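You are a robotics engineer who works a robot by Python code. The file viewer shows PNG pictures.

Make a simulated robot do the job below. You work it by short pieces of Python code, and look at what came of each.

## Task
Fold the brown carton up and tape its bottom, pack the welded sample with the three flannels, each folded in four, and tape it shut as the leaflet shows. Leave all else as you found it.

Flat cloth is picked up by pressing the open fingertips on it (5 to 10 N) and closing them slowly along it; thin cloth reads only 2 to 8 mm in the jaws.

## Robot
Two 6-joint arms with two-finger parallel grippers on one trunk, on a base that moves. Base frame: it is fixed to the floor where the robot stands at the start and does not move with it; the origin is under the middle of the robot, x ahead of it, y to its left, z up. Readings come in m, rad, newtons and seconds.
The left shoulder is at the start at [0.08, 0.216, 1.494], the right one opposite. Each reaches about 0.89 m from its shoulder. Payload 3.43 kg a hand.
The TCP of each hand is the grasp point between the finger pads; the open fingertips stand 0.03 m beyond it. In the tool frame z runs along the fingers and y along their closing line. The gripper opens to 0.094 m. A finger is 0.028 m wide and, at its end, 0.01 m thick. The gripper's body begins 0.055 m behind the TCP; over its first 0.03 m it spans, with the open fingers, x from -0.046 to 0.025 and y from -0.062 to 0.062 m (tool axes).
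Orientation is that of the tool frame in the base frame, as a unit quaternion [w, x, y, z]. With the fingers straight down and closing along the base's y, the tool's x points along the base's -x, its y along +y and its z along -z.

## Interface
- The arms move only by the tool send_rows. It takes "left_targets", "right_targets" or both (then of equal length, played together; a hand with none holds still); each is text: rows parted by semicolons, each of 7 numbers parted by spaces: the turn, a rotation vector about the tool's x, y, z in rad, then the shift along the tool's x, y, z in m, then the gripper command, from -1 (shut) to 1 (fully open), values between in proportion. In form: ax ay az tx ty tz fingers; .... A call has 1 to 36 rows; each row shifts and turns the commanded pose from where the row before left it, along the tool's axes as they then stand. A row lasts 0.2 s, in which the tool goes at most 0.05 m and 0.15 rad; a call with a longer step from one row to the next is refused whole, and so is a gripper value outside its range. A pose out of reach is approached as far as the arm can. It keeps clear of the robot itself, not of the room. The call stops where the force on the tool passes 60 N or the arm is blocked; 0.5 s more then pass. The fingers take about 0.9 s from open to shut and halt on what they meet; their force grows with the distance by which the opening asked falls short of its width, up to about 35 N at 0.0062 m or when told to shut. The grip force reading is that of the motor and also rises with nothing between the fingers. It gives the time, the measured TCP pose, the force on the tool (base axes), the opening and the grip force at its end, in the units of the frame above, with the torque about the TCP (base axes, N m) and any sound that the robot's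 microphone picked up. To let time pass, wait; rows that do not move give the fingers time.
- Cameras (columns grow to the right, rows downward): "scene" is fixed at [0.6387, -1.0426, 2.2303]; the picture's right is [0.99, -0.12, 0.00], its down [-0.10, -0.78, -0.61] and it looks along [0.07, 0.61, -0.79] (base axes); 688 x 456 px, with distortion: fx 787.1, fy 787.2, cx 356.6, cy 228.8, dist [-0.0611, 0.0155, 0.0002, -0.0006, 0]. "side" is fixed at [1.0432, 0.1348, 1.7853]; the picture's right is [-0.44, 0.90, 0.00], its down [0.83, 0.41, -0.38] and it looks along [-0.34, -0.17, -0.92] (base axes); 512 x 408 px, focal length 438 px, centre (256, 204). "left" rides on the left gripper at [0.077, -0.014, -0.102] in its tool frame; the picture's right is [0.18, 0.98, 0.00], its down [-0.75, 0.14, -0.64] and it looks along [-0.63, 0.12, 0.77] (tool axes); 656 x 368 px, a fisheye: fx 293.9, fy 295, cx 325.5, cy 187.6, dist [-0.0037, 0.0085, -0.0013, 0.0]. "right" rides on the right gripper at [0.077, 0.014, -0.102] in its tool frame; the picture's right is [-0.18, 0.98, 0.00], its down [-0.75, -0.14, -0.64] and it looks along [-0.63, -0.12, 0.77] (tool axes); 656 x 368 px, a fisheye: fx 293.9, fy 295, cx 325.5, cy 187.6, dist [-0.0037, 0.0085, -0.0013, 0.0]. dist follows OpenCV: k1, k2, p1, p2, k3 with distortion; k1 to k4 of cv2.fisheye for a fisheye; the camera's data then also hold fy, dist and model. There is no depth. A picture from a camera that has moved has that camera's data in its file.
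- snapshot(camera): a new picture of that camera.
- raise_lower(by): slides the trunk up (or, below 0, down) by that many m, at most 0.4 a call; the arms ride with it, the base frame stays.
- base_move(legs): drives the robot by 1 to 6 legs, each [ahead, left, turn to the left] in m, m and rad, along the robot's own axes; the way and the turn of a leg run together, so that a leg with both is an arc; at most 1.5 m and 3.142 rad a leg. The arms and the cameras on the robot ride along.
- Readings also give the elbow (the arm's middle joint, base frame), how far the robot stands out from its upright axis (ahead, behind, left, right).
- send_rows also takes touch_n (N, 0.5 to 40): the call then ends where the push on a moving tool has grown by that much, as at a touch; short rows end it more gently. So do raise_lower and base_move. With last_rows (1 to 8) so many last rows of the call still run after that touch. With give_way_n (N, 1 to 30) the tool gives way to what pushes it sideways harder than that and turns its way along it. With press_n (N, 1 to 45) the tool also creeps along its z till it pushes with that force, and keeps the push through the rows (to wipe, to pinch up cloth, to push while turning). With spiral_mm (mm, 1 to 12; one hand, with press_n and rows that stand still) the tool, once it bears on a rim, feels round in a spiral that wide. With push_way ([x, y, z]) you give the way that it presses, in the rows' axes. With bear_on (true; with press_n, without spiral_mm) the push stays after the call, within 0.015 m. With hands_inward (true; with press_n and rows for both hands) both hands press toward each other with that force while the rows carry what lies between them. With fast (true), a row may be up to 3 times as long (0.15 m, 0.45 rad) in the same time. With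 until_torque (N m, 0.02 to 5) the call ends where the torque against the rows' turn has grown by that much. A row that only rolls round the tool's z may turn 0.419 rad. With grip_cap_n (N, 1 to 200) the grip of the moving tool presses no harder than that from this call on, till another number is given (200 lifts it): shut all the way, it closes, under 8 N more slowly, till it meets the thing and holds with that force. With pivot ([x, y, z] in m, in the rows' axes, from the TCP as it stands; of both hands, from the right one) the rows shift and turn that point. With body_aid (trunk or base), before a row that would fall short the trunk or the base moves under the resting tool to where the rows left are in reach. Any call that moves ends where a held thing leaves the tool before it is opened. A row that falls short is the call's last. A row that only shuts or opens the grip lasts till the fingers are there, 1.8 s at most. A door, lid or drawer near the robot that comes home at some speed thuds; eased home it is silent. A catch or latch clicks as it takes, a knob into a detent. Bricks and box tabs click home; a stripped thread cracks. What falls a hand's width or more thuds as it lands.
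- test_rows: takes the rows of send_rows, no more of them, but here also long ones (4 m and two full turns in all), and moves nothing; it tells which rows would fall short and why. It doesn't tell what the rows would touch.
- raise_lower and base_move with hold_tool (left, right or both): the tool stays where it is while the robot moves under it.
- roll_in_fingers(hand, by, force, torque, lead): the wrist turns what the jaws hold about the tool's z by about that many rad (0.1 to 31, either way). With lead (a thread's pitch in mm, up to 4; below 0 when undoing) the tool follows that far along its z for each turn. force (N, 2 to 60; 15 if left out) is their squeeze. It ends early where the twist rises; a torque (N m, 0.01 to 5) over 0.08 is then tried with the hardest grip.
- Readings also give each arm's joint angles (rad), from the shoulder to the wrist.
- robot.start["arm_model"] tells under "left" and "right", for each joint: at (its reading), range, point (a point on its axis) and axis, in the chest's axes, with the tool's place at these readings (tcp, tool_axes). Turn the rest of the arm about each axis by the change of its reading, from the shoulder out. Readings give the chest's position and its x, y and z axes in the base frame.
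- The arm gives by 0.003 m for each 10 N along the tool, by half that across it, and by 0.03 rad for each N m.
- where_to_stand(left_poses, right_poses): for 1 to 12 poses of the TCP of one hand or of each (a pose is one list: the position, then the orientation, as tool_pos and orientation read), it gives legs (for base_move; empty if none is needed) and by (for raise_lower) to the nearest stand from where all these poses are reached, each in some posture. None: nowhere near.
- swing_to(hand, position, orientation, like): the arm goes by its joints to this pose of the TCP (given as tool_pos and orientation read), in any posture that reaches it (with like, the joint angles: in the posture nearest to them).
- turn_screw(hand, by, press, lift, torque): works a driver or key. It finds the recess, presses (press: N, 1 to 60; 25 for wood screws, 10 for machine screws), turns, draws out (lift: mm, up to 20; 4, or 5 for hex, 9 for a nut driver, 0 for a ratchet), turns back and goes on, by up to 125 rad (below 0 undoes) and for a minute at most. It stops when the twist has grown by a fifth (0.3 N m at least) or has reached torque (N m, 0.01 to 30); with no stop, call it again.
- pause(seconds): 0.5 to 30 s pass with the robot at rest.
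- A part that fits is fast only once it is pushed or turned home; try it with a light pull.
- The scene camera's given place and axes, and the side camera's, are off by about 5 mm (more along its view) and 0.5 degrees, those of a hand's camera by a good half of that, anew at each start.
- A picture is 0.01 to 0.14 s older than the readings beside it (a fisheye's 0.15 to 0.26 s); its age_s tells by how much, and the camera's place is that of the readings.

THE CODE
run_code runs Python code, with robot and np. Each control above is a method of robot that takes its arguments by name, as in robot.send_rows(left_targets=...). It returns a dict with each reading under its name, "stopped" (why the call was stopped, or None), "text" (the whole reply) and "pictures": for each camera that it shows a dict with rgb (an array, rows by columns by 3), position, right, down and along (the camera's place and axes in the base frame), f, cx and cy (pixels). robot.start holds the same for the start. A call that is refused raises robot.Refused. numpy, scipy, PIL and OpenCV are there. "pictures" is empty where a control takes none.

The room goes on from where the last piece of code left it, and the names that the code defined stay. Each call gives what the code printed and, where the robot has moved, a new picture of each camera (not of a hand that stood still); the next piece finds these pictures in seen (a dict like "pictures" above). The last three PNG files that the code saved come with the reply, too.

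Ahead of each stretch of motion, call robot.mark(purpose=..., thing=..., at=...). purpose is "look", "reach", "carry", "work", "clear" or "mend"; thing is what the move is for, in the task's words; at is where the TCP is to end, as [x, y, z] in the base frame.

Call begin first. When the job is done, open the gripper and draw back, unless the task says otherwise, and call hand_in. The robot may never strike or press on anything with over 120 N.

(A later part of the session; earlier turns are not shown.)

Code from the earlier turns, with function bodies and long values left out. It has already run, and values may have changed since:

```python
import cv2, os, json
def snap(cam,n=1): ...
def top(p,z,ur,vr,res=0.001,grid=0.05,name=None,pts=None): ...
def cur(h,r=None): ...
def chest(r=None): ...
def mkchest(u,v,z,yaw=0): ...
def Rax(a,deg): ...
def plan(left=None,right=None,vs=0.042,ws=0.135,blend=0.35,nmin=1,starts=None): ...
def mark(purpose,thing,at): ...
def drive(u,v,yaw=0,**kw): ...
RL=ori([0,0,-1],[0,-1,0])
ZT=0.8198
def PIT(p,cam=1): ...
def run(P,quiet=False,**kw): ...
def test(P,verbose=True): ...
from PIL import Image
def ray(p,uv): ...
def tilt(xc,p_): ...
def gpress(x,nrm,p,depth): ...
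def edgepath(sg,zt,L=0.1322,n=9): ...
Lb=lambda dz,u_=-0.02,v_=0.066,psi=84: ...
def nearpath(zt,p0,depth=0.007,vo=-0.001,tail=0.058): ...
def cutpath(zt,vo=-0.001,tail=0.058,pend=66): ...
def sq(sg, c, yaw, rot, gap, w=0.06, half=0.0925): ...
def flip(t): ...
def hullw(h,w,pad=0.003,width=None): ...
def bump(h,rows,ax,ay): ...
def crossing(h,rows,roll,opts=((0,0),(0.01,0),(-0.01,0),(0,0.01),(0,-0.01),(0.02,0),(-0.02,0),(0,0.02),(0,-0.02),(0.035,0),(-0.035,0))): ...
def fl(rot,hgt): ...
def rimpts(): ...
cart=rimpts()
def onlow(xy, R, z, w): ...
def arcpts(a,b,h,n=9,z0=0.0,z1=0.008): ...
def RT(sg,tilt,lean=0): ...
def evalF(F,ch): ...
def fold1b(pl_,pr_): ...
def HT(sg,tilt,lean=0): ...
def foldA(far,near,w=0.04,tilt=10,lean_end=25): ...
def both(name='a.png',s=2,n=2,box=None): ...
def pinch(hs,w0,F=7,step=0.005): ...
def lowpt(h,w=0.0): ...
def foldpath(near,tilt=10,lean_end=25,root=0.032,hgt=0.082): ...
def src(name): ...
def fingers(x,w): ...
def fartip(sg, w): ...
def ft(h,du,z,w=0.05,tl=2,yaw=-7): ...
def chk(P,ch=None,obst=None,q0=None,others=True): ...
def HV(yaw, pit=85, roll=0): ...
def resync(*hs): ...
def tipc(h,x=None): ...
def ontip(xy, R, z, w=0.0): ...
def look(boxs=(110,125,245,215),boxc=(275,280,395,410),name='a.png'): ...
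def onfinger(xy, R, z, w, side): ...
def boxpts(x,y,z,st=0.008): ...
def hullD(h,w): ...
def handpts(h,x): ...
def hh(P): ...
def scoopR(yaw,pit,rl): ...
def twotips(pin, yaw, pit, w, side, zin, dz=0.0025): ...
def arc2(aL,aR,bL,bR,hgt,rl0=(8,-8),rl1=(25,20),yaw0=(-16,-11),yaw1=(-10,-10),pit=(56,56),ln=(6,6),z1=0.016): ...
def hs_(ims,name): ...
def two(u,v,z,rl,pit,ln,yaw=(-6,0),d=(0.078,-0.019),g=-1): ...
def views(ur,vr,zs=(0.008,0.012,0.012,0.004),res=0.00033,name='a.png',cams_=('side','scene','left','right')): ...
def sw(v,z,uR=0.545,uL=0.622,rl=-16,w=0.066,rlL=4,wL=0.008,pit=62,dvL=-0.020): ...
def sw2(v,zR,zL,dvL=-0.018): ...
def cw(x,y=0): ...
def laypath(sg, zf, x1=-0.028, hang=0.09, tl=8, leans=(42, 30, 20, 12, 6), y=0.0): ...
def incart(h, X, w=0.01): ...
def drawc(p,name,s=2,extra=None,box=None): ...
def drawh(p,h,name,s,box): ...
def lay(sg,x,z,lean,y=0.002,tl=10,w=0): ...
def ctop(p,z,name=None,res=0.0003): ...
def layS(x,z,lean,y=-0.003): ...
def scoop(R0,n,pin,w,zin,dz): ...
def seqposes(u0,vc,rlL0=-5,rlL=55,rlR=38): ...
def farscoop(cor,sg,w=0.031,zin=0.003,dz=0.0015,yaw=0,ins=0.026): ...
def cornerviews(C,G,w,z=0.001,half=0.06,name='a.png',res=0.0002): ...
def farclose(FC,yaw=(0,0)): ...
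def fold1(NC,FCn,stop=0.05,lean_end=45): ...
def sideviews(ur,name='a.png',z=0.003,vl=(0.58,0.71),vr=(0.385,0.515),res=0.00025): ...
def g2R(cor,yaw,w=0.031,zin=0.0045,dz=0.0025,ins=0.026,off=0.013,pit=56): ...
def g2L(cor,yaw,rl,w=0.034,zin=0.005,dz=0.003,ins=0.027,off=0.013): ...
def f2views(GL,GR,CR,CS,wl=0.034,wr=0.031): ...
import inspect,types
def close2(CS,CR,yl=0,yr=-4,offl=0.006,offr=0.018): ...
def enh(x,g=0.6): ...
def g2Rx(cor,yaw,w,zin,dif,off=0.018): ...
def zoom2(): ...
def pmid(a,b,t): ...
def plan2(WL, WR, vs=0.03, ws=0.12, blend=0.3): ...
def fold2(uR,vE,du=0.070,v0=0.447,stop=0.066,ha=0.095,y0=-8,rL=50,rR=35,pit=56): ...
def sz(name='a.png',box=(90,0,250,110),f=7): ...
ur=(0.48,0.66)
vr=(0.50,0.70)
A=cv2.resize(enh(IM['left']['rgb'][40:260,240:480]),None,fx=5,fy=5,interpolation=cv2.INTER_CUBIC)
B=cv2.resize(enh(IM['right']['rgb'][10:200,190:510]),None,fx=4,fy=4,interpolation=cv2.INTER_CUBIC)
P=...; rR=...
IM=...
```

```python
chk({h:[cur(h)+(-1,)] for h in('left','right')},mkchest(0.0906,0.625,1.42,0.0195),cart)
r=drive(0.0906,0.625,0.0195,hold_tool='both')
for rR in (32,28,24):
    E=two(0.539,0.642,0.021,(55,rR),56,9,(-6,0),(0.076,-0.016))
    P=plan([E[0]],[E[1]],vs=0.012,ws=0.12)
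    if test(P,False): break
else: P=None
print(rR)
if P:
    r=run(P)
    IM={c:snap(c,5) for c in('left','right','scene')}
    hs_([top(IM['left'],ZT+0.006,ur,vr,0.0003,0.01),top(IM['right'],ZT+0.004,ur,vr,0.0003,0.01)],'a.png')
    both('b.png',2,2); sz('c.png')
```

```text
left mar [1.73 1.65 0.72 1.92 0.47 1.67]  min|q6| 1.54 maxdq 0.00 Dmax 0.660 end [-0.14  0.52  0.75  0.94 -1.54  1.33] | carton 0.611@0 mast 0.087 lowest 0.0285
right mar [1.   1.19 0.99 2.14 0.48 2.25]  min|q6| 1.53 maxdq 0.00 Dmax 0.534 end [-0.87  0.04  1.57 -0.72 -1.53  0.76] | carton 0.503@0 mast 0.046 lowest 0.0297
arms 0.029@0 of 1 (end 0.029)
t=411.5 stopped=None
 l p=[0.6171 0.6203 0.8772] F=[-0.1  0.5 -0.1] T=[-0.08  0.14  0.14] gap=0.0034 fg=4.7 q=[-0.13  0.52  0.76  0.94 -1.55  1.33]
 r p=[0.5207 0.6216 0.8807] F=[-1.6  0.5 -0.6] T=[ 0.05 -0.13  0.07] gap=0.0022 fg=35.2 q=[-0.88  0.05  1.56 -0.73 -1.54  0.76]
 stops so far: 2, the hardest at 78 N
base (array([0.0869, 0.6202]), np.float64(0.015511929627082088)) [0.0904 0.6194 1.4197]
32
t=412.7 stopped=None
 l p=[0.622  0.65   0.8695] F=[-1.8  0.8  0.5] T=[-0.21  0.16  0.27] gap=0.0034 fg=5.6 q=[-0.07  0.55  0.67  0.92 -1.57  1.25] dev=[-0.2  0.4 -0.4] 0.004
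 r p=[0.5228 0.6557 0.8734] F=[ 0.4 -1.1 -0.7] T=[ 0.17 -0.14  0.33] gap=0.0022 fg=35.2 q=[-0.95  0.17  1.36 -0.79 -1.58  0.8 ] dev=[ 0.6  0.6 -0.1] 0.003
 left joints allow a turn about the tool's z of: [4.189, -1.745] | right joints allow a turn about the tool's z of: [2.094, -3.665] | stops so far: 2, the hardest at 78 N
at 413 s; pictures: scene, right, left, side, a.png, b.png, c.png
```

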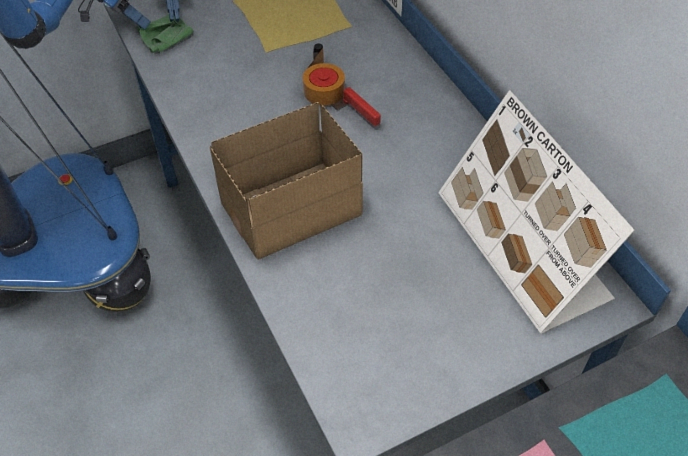

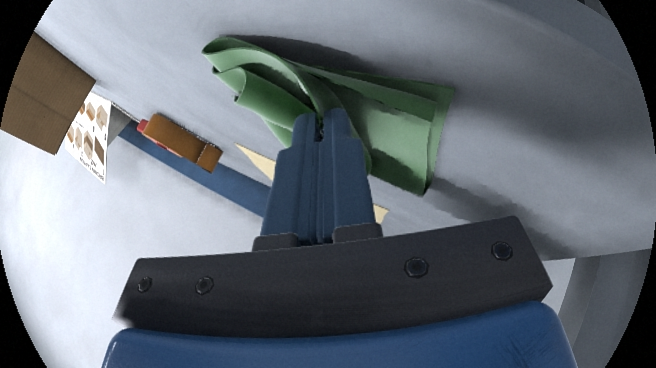

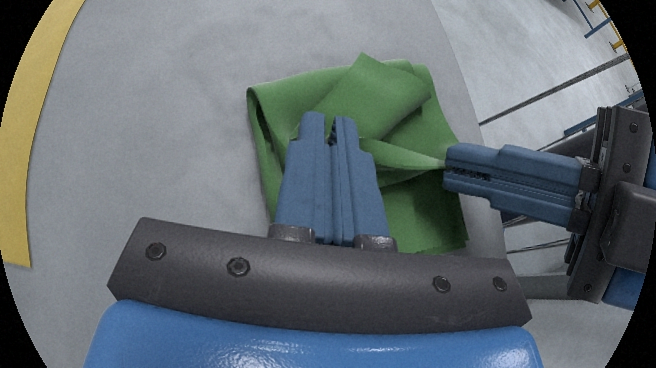

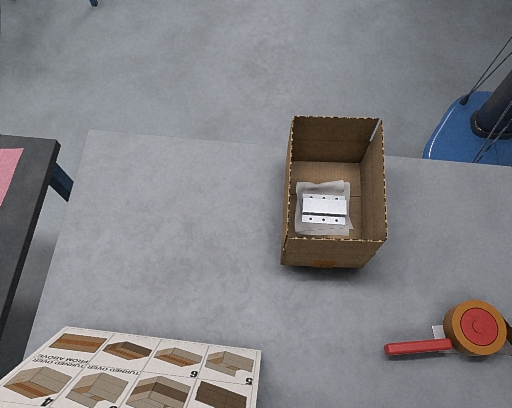

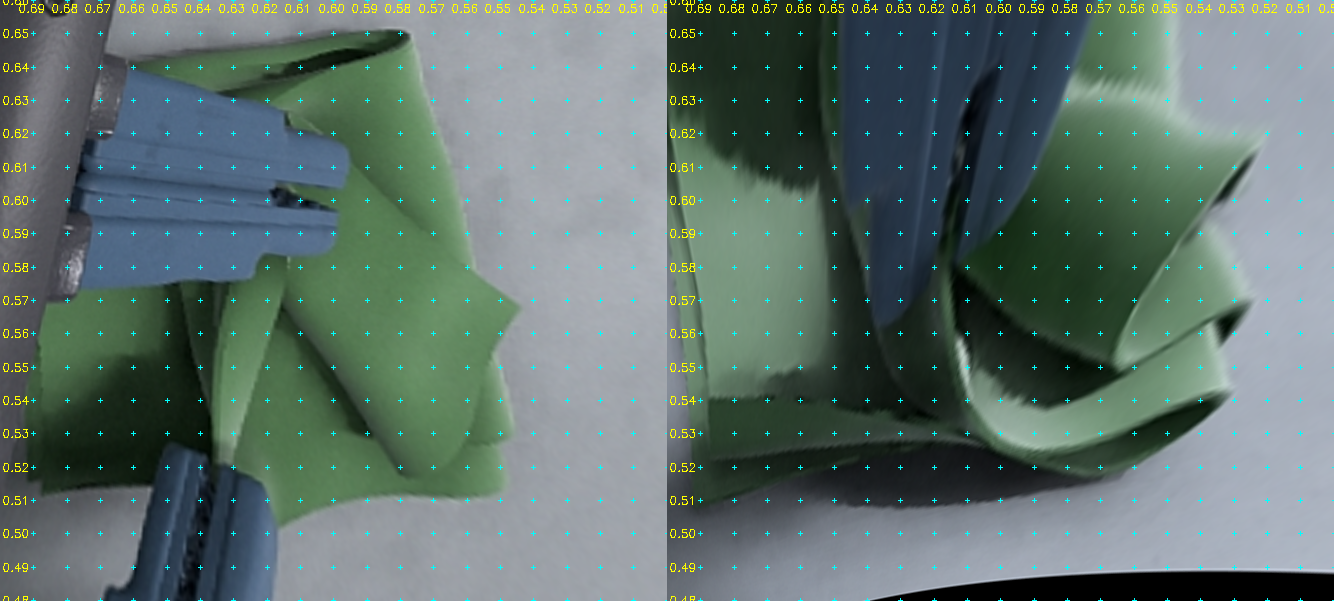

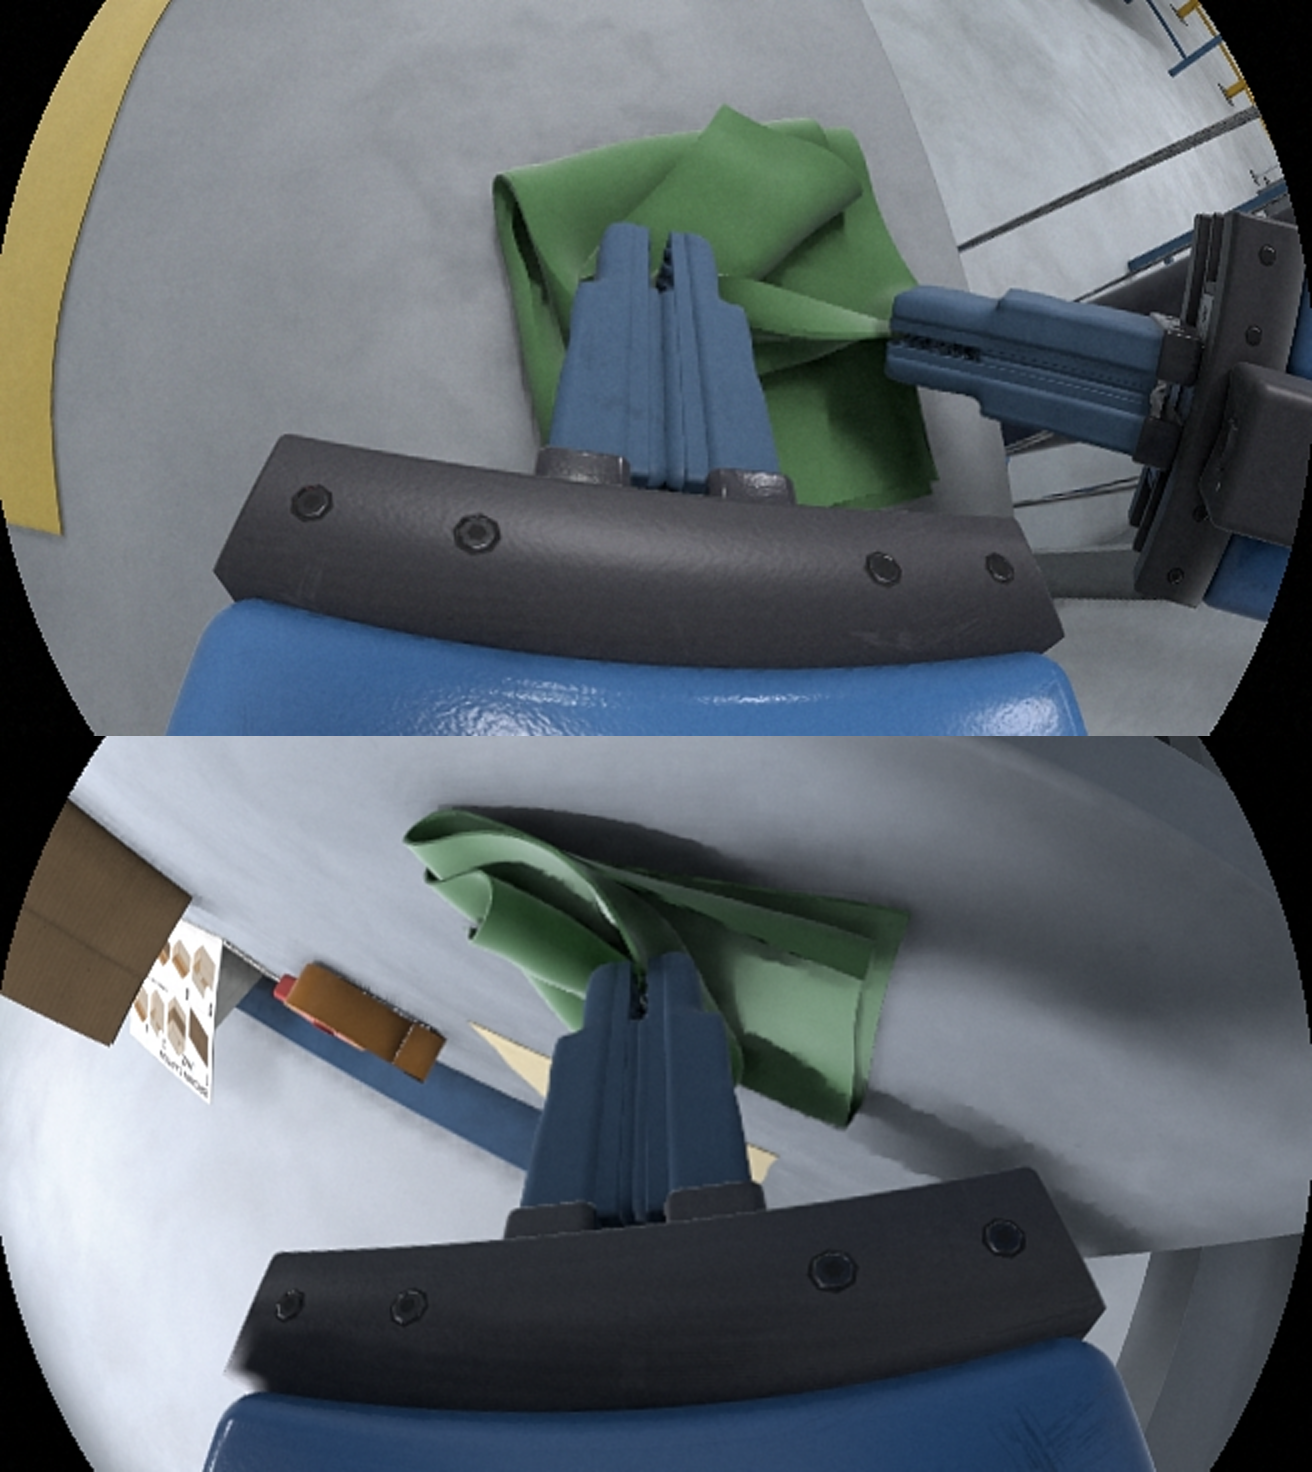

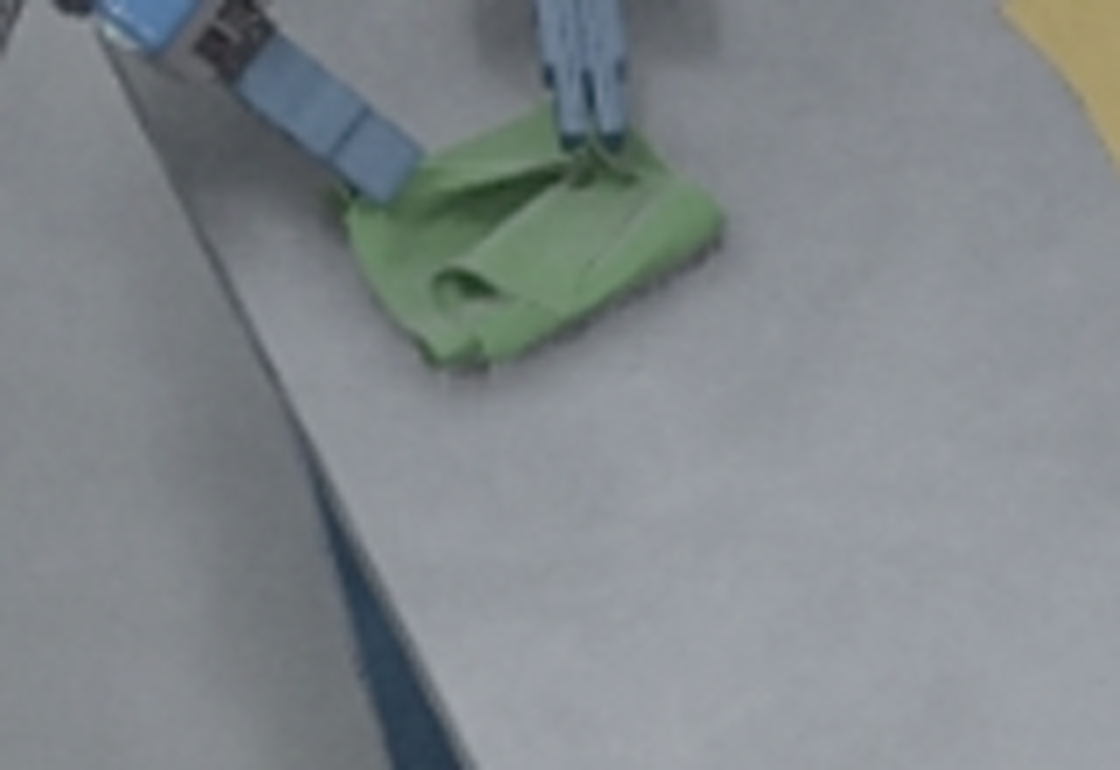

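```python
NL=np.array([0.510,0.692]); YC=6.5
def cl(a,b): 
    c,s=np.cos(np.radians(YC)),np.sin(np.radians(YC)); return NL+a*np.array([c,s])-b*np.array([-s,c])
def twoc(aR,bR,hR,aL,bL,hL,rl,pit=56,ln=9,yw=(-6,0)):
    L=ontip(cl(aL,bL),Rax('z',YC+yw[0])@Rax('u',-rl[0])@Rax('v',ln)@RL,ZT+hL); R=ontip(cl(aR,bR),Rax('z',YC+yw[1])@Rax('u',-rl[1])@PIT(pit),ZT+hR)
    return L,R
K=[twoc(0.030,0.130,0.109,0.103,0.146,0.099,(45,26),yw=(-9,-4)),
   twoc(0.030,0.092,0.076,0.104,0.108,0.068,(52,30),yw=(-9,-3)),
   twoc(0.030,0.052,0.032,0.105,0.070,0.027,(55,32),yw=(-9,-2))]
P=plan([k[0] for k in K[:1]],[k[1] for k in K[:1]],vs=0.022,ws=0.12)
print(hh(P)); chk(P,chest(),cart); print(test(P))
P2=plan([k[0] for k in K[1:]],[k[1] for k in K[1:]],vs=0.018,ws=0.12,starts={'left':K[0][0],'right':K[0][1]})
print(hh(P2)); chk(P2,chest(),cart)
print(test({h:P[h]+P2[h] for h in P}))
```

```text
[0.038 0.037 0.036 0.036 0.035 0.035 0.035 0.034]
left mar [1.62 1.63 0.68 1.94 0.38 1.27]  min|q6| 1.57 maxdq 0.09 Dmax 0.663 end [-0.24  0.48  1.14  0.8  -1.63  1.73] | carton 0.570@7 mast 0.087 lowest 0.0257
right mar [0.93 1.13 0.67 2.08 0.38 2.22]  min|q6| 1.59 maxdq 0.09 Dmax 0.569 end [-0.76 -0.02  1.89 -0.7  -1.62  0.46] | carton 0.489@7 mast 0.032 lowest 0.0281
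arms 0.025@2 of 8 (end 0.025)
TEST: every row is in reach
True
[0.035 0.035 0.036 0.037 0.038 0.039 0.039 0.039]
left mar [1.64 1.62 0.73 1.92 0.38 1.29]  min|q6| 1.56 maxdq 0.07 Dmax 0.659 end [-0.05  0.51  0.76  0.94 -1.56  1.32] | carton 0.574@0 mast 0.087 lowest 0.0274
right mar [0.93 1.14 0.7  2.07 0.39 2.29]  min|q6| 1.55 maxdq 0.08 Dmax 0.563 end [-0.94  0.14  1.43 -0.79 -1.55  0.71] | carton 0.490@0 mast 0.033 lowest 0.0341
arms 0.026@0 of 8 (end 0.032)
TEST: every row is in reach
True
at 413 s; pictures: scene, side
```

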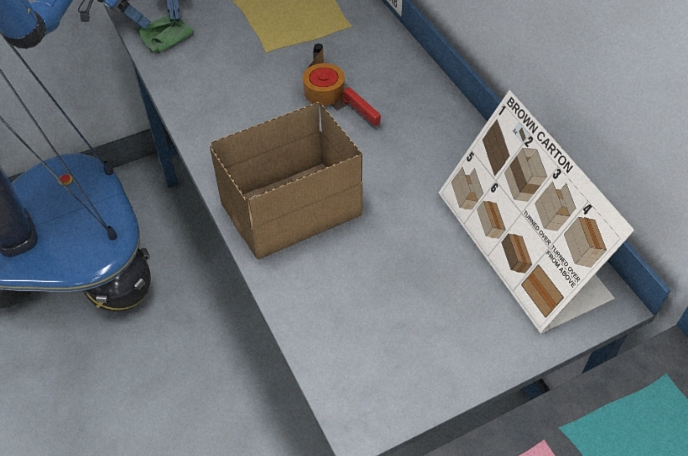

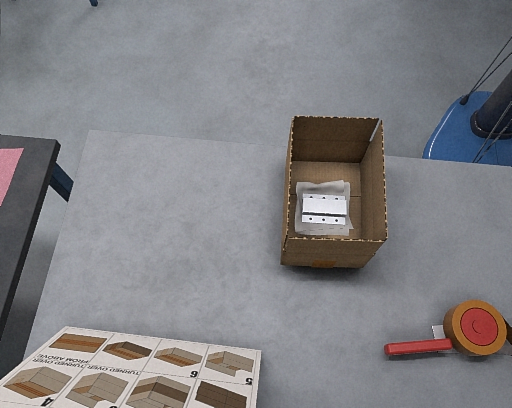

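```python
mark('mend','green flannel',K[-1][1][0])
r=run(P)
IM={c:snap(c,5) for c in('left','right','scene')}
ur=(0.48,0.68); vr=(0.50,0.73)
hs_([top(IM['left'],ZT+0.006,ur,vr,0.00035,0.01),top(IM['right'],ZT+0.004,ur,vr,0.00035,0.01)],'a.png')
top(IM['scene'],ZT+0.006,(0.46,0.70),(0.44,0.74),0.0004,0.02,'b.png'); sz('c.png')
```

```text
t=414.6 stopped=None
 l p=[0.6342 0.5799 0.9505] F=[-0.8  1.4 -1. ] T=[-0.24  0.05  0.05] gap=0.0034 fg=5.0 q=[-0.24  0.48  1.14  0.8  -1.63  1.74] dev=[-0.3  0.6  0.1] 0.008
 r p=[0.5374 0.577  0.9618] F=[ 0.1  0.6 -0.8] T=[-0.09 -0.13  0.11] gap=0.0022 fg=35.1 q=[-0.76 -0.02  1.89 -0.7  -1.62  0.46] dev=[ 0.1  0.6 -0.4] 0.002
 left joints allow a turn about the tool's z of: [4.712, -1.222] | right joints allow a turn about the tool's z of: [2.443, -3.316] | stops so far: 2, the hardest at 78 N
at 415 s; pictures: scene, right, left, side, a.png, b.png, c.png
```

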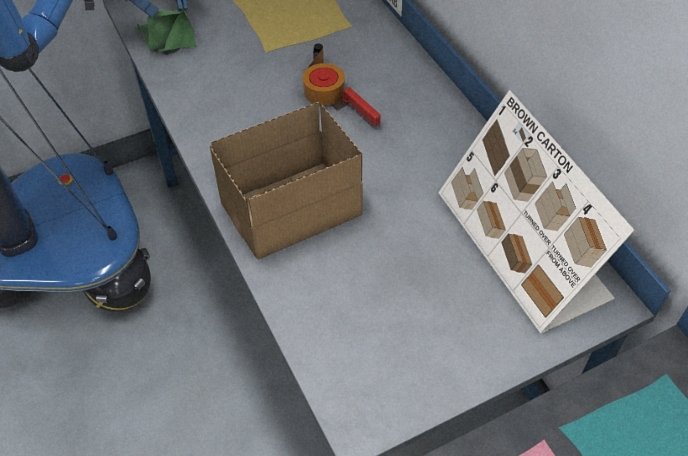

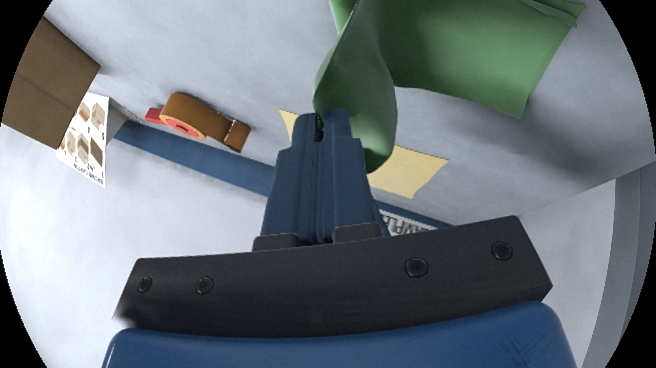

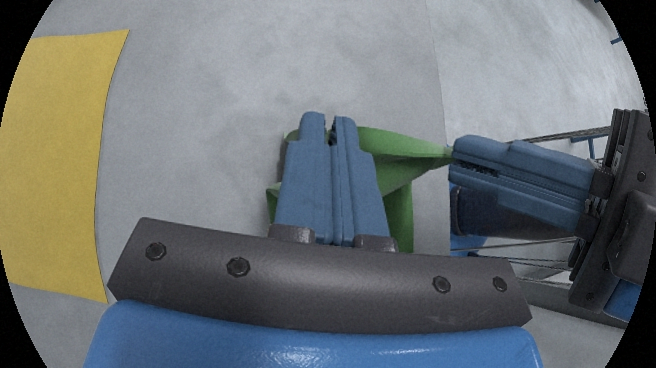

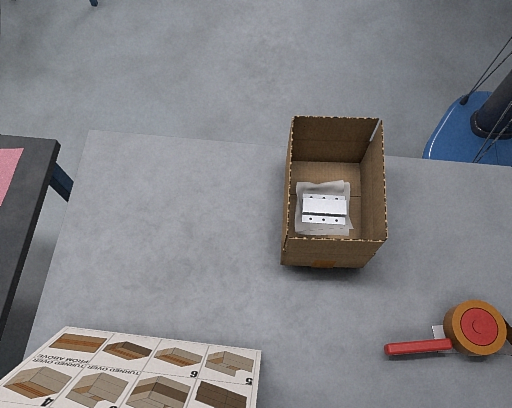

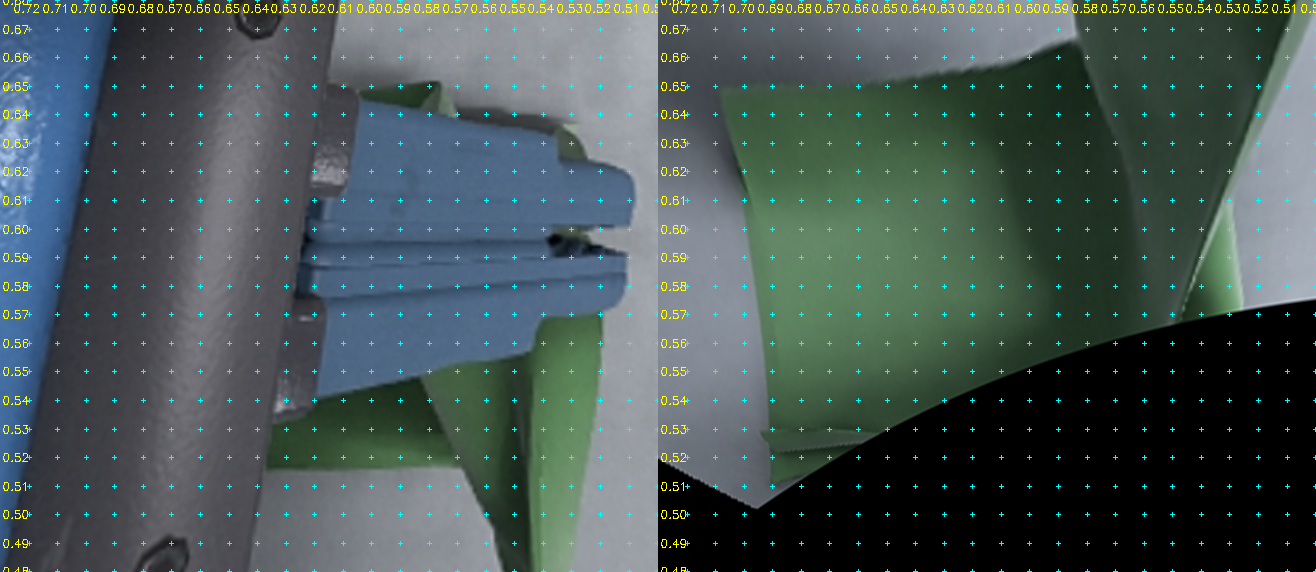

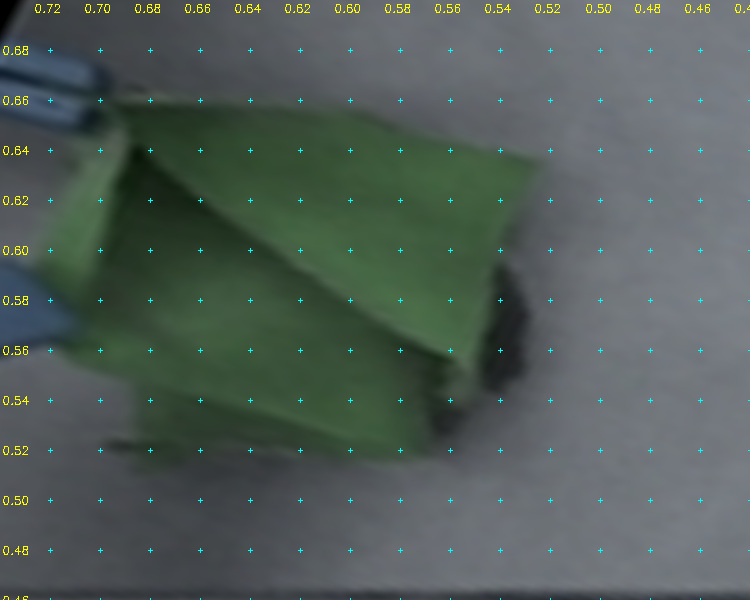

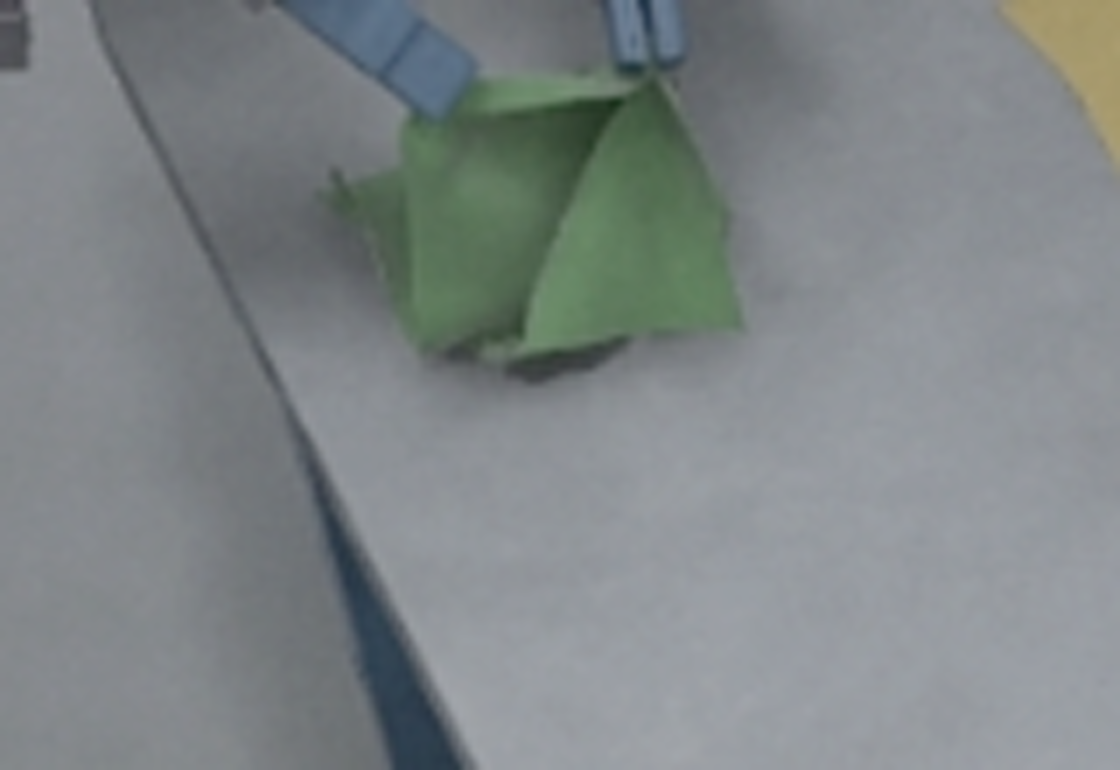

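```python
P2=plan([k[0] for k in K[1:]],[k[1] for k in K[1:]],vs=0.018,ws=0.12)
r=run(P2)
IM={c:snap(c,5) for c in('left','right','scene')}
hs_([top(IM['left'],ZT+0.006,ur,vr,0.00035,0.01),top(IM['right'],ZT+0.004,ur,vr,0.00035,0.01)],'a.png')
both('b.png',2,2); sz('c.png')
```

```text
t=416.8 stopped=None
 l p=[0.6277 0.6588 0.8763] F=[-2.2 -0.   0.8] T=[-0.08  0.05  0.27] gap=0.0034 fg=4.5 q=[-0.04  0.5   0.78  0.94 -1.57  1.32] dev=[-0.3  0.4  0.4] 0.003
 r p=[0.5288 0.6554 0.8846] F=[ 0.4  0.5 -0.4] T=[-0.04 -0.1   0.08] gap=0.0022 fg=34.9 q=[-0.94  0.14  1.43 -0.79 -1.55  0.71] dev=[ 0.8 -0.1  0.1] 0.002
 left joints allow a turn about the tool's z of: [4.189, -1.571] | right joints allow a turn about the tool's z of: [2.269, -3.665] | stops so far: 2, the hardest at 78 N
at 417 s; pictures: scene, right, left, side, a.png, b.png, c.png
```

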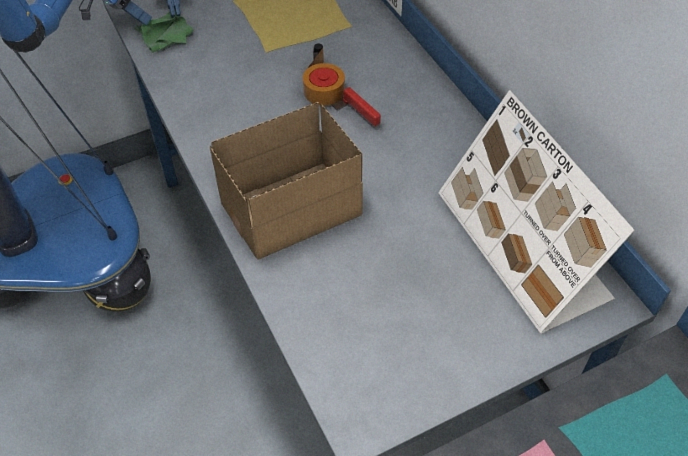

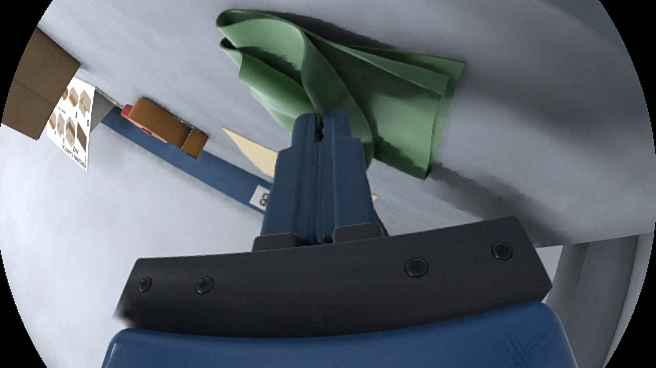

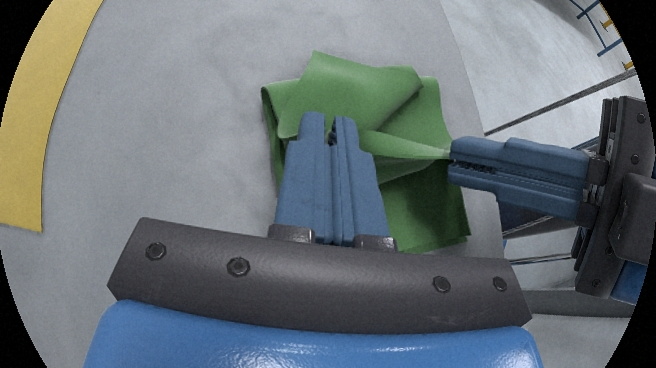

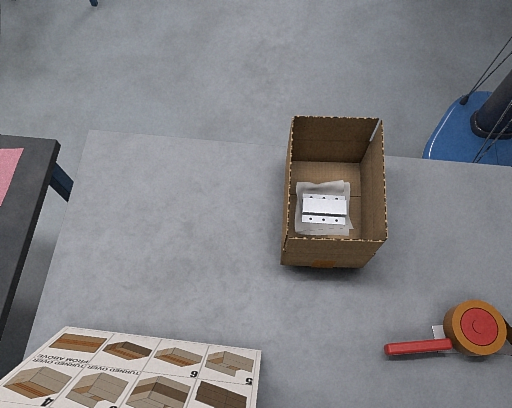

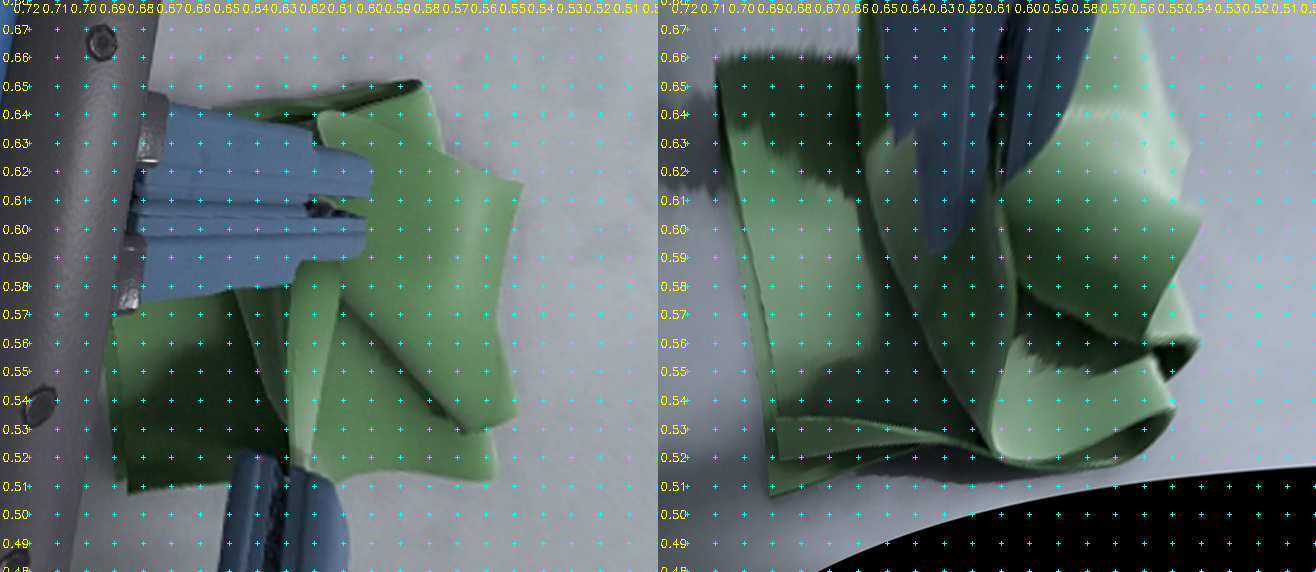

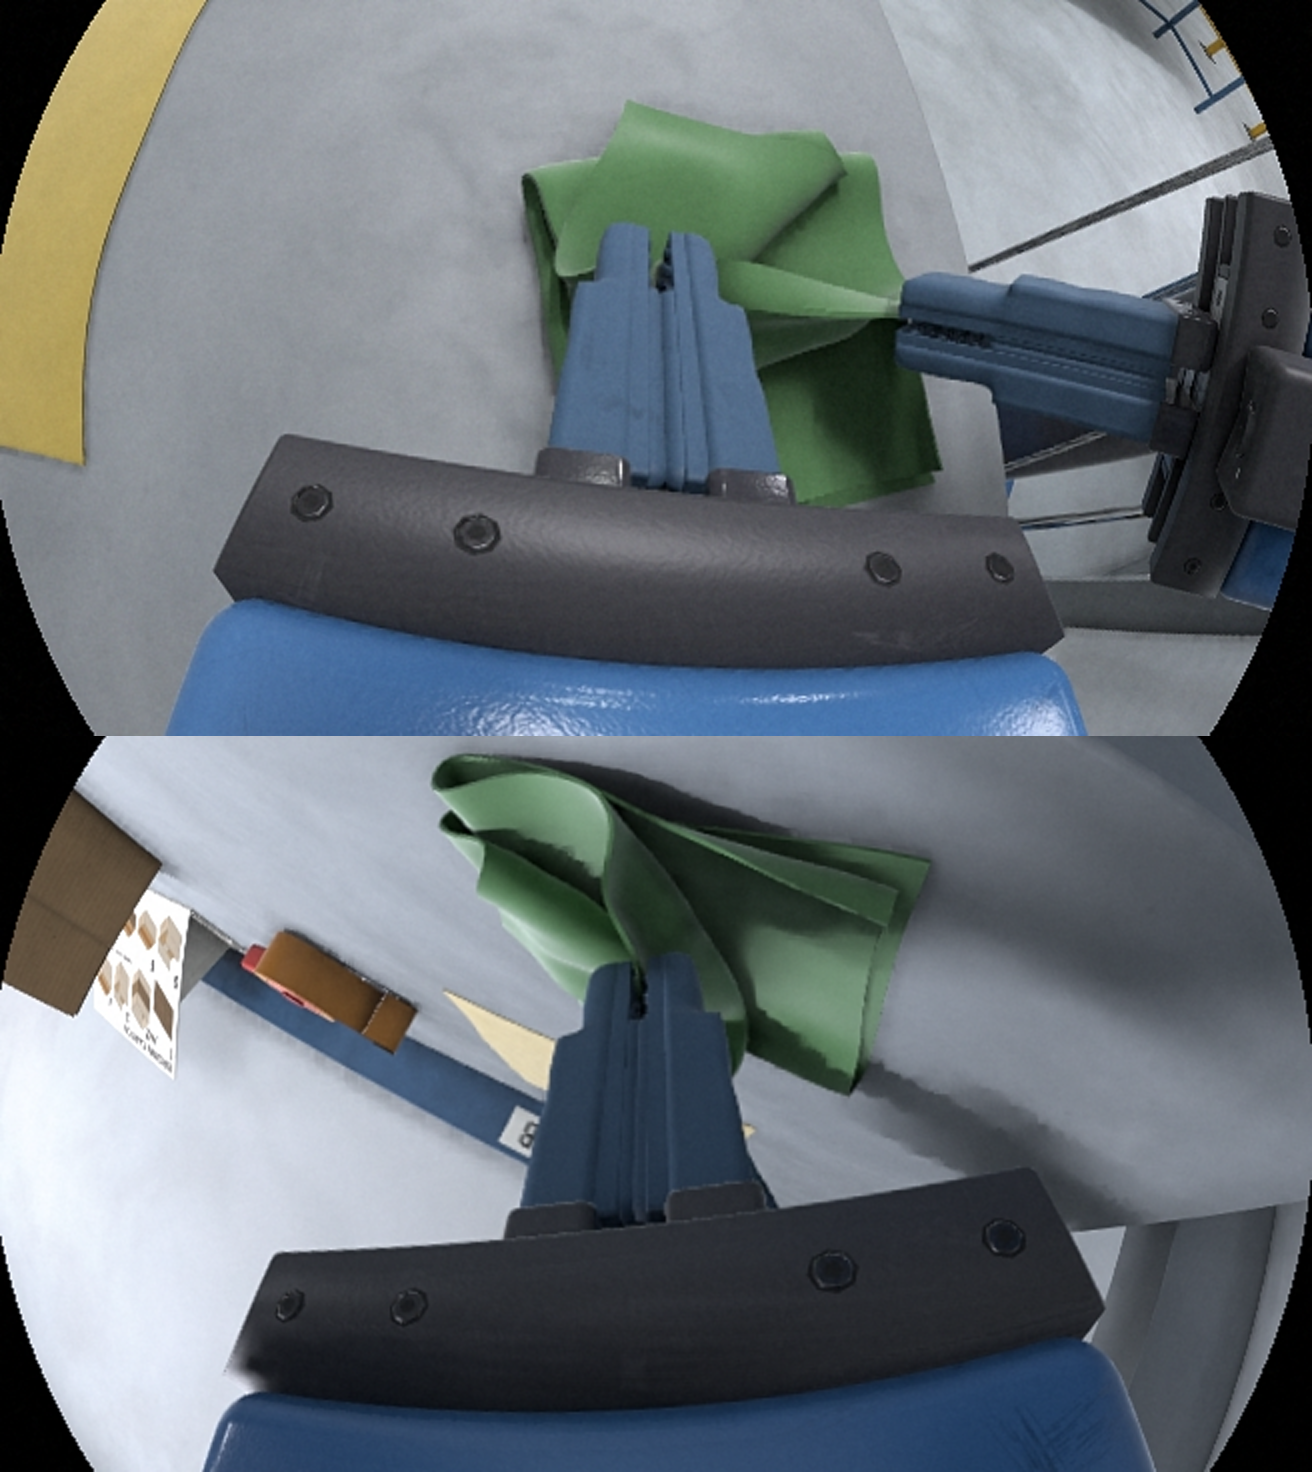

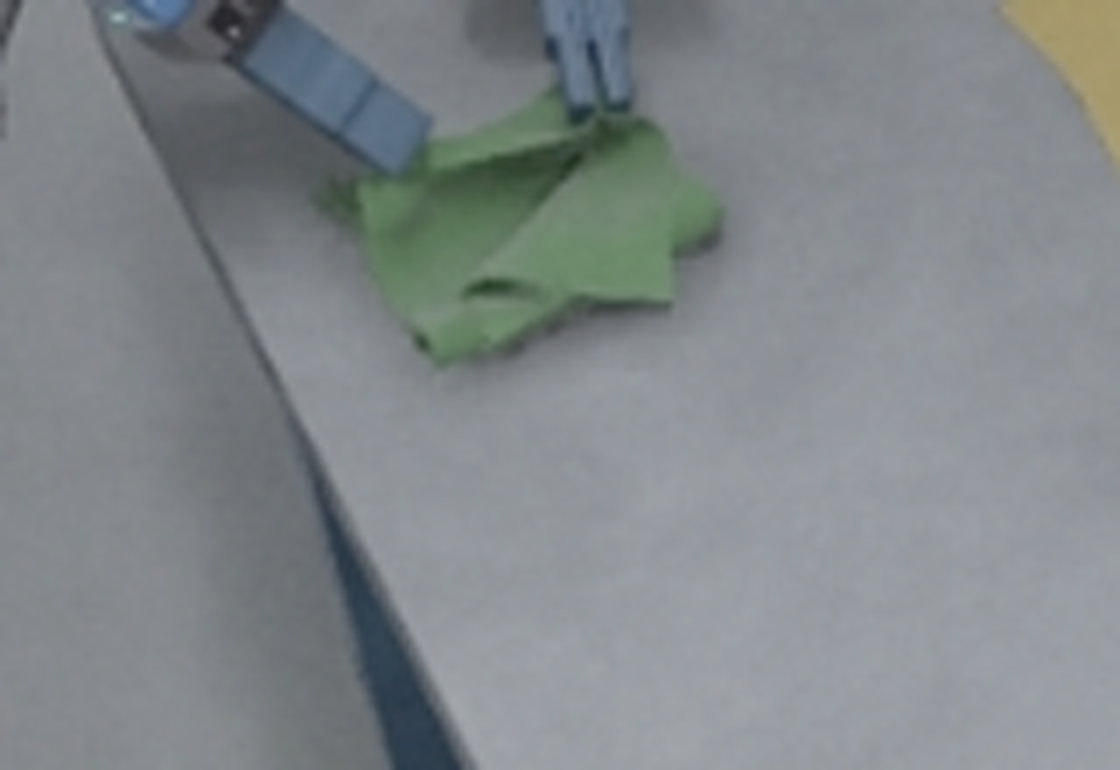

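```python
E=twoc(0.029,0.032,0.017,0.106,0.054,0.017,(58,36),yw=(-9,-2))
P=plan([E[0]],[E[1]],vs=0.010,ws=0.12)
chk(P,chest(),cart)
if test(P,False):
    r=run(P)
    IM={c:snap(c,5) for c in('left','right','scene')}
    hs_([top(IM['left'],ZT+0.006,ur,vr,0.00035,0.01),top(IM['right'],ZT+0.004,ur,vr,0.00035,0.01)],'a.png')
    both('b.png',2,2); sz('c.png')
```

```text
left mar [1.83 1.6  0.57 1.89 0.44 1.7 ]  min|q6| 1.55 maxdq 0.05 Dmax 0.671 end [-0.    0.56  0.6   0.97 -1.55  1.19] | carton 0.651@0 mast 0.087 lowest 0.0173
right mar [0.88 1.3  1.16 2.03 0.45 2.22]  min|q6| 1.55 maxdq 0.06 Dmax 0.595 end [-0.99  0.22  1.25 -0.83 -1.56  0.78] | carton 0.521@0 mast 0.024 lowest 0.0194
arms 0.032@0 of 4 (end 0.032)
t=418.2 stopped=None
 l p=[0.6264 0.6757 0.8652] F=[-4.7  0.6 -0.2] T=[-0.32  0.12  0.31] gap=0.0034 fg=5.1 q=[-0.    0.55  0.62  0.97 -1.56  1.21] dev=[-0.8  0.5  0.3] 0.005
 r p=[0.5252 0.6776 0.8688] F=[ 2.1 -0.   1.2] T=[ 0.01 -0.08  0.36] gap=0.0022 fg=34.6 q=[-0.99  0.22  1.25 -0.83 -1.56  0.78] dev=[0.6 0.8 0. ] 0.003
 left joints allow a turn about the tool's z of: [4.189, -1.745] | right joints allow a turn about the tool's z of: [2.094, -3.665] | stops so far: 2, the hardest at 78 N
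at 418 s; pictures: scene, right, left, side, a.png, b.png, c.png
```

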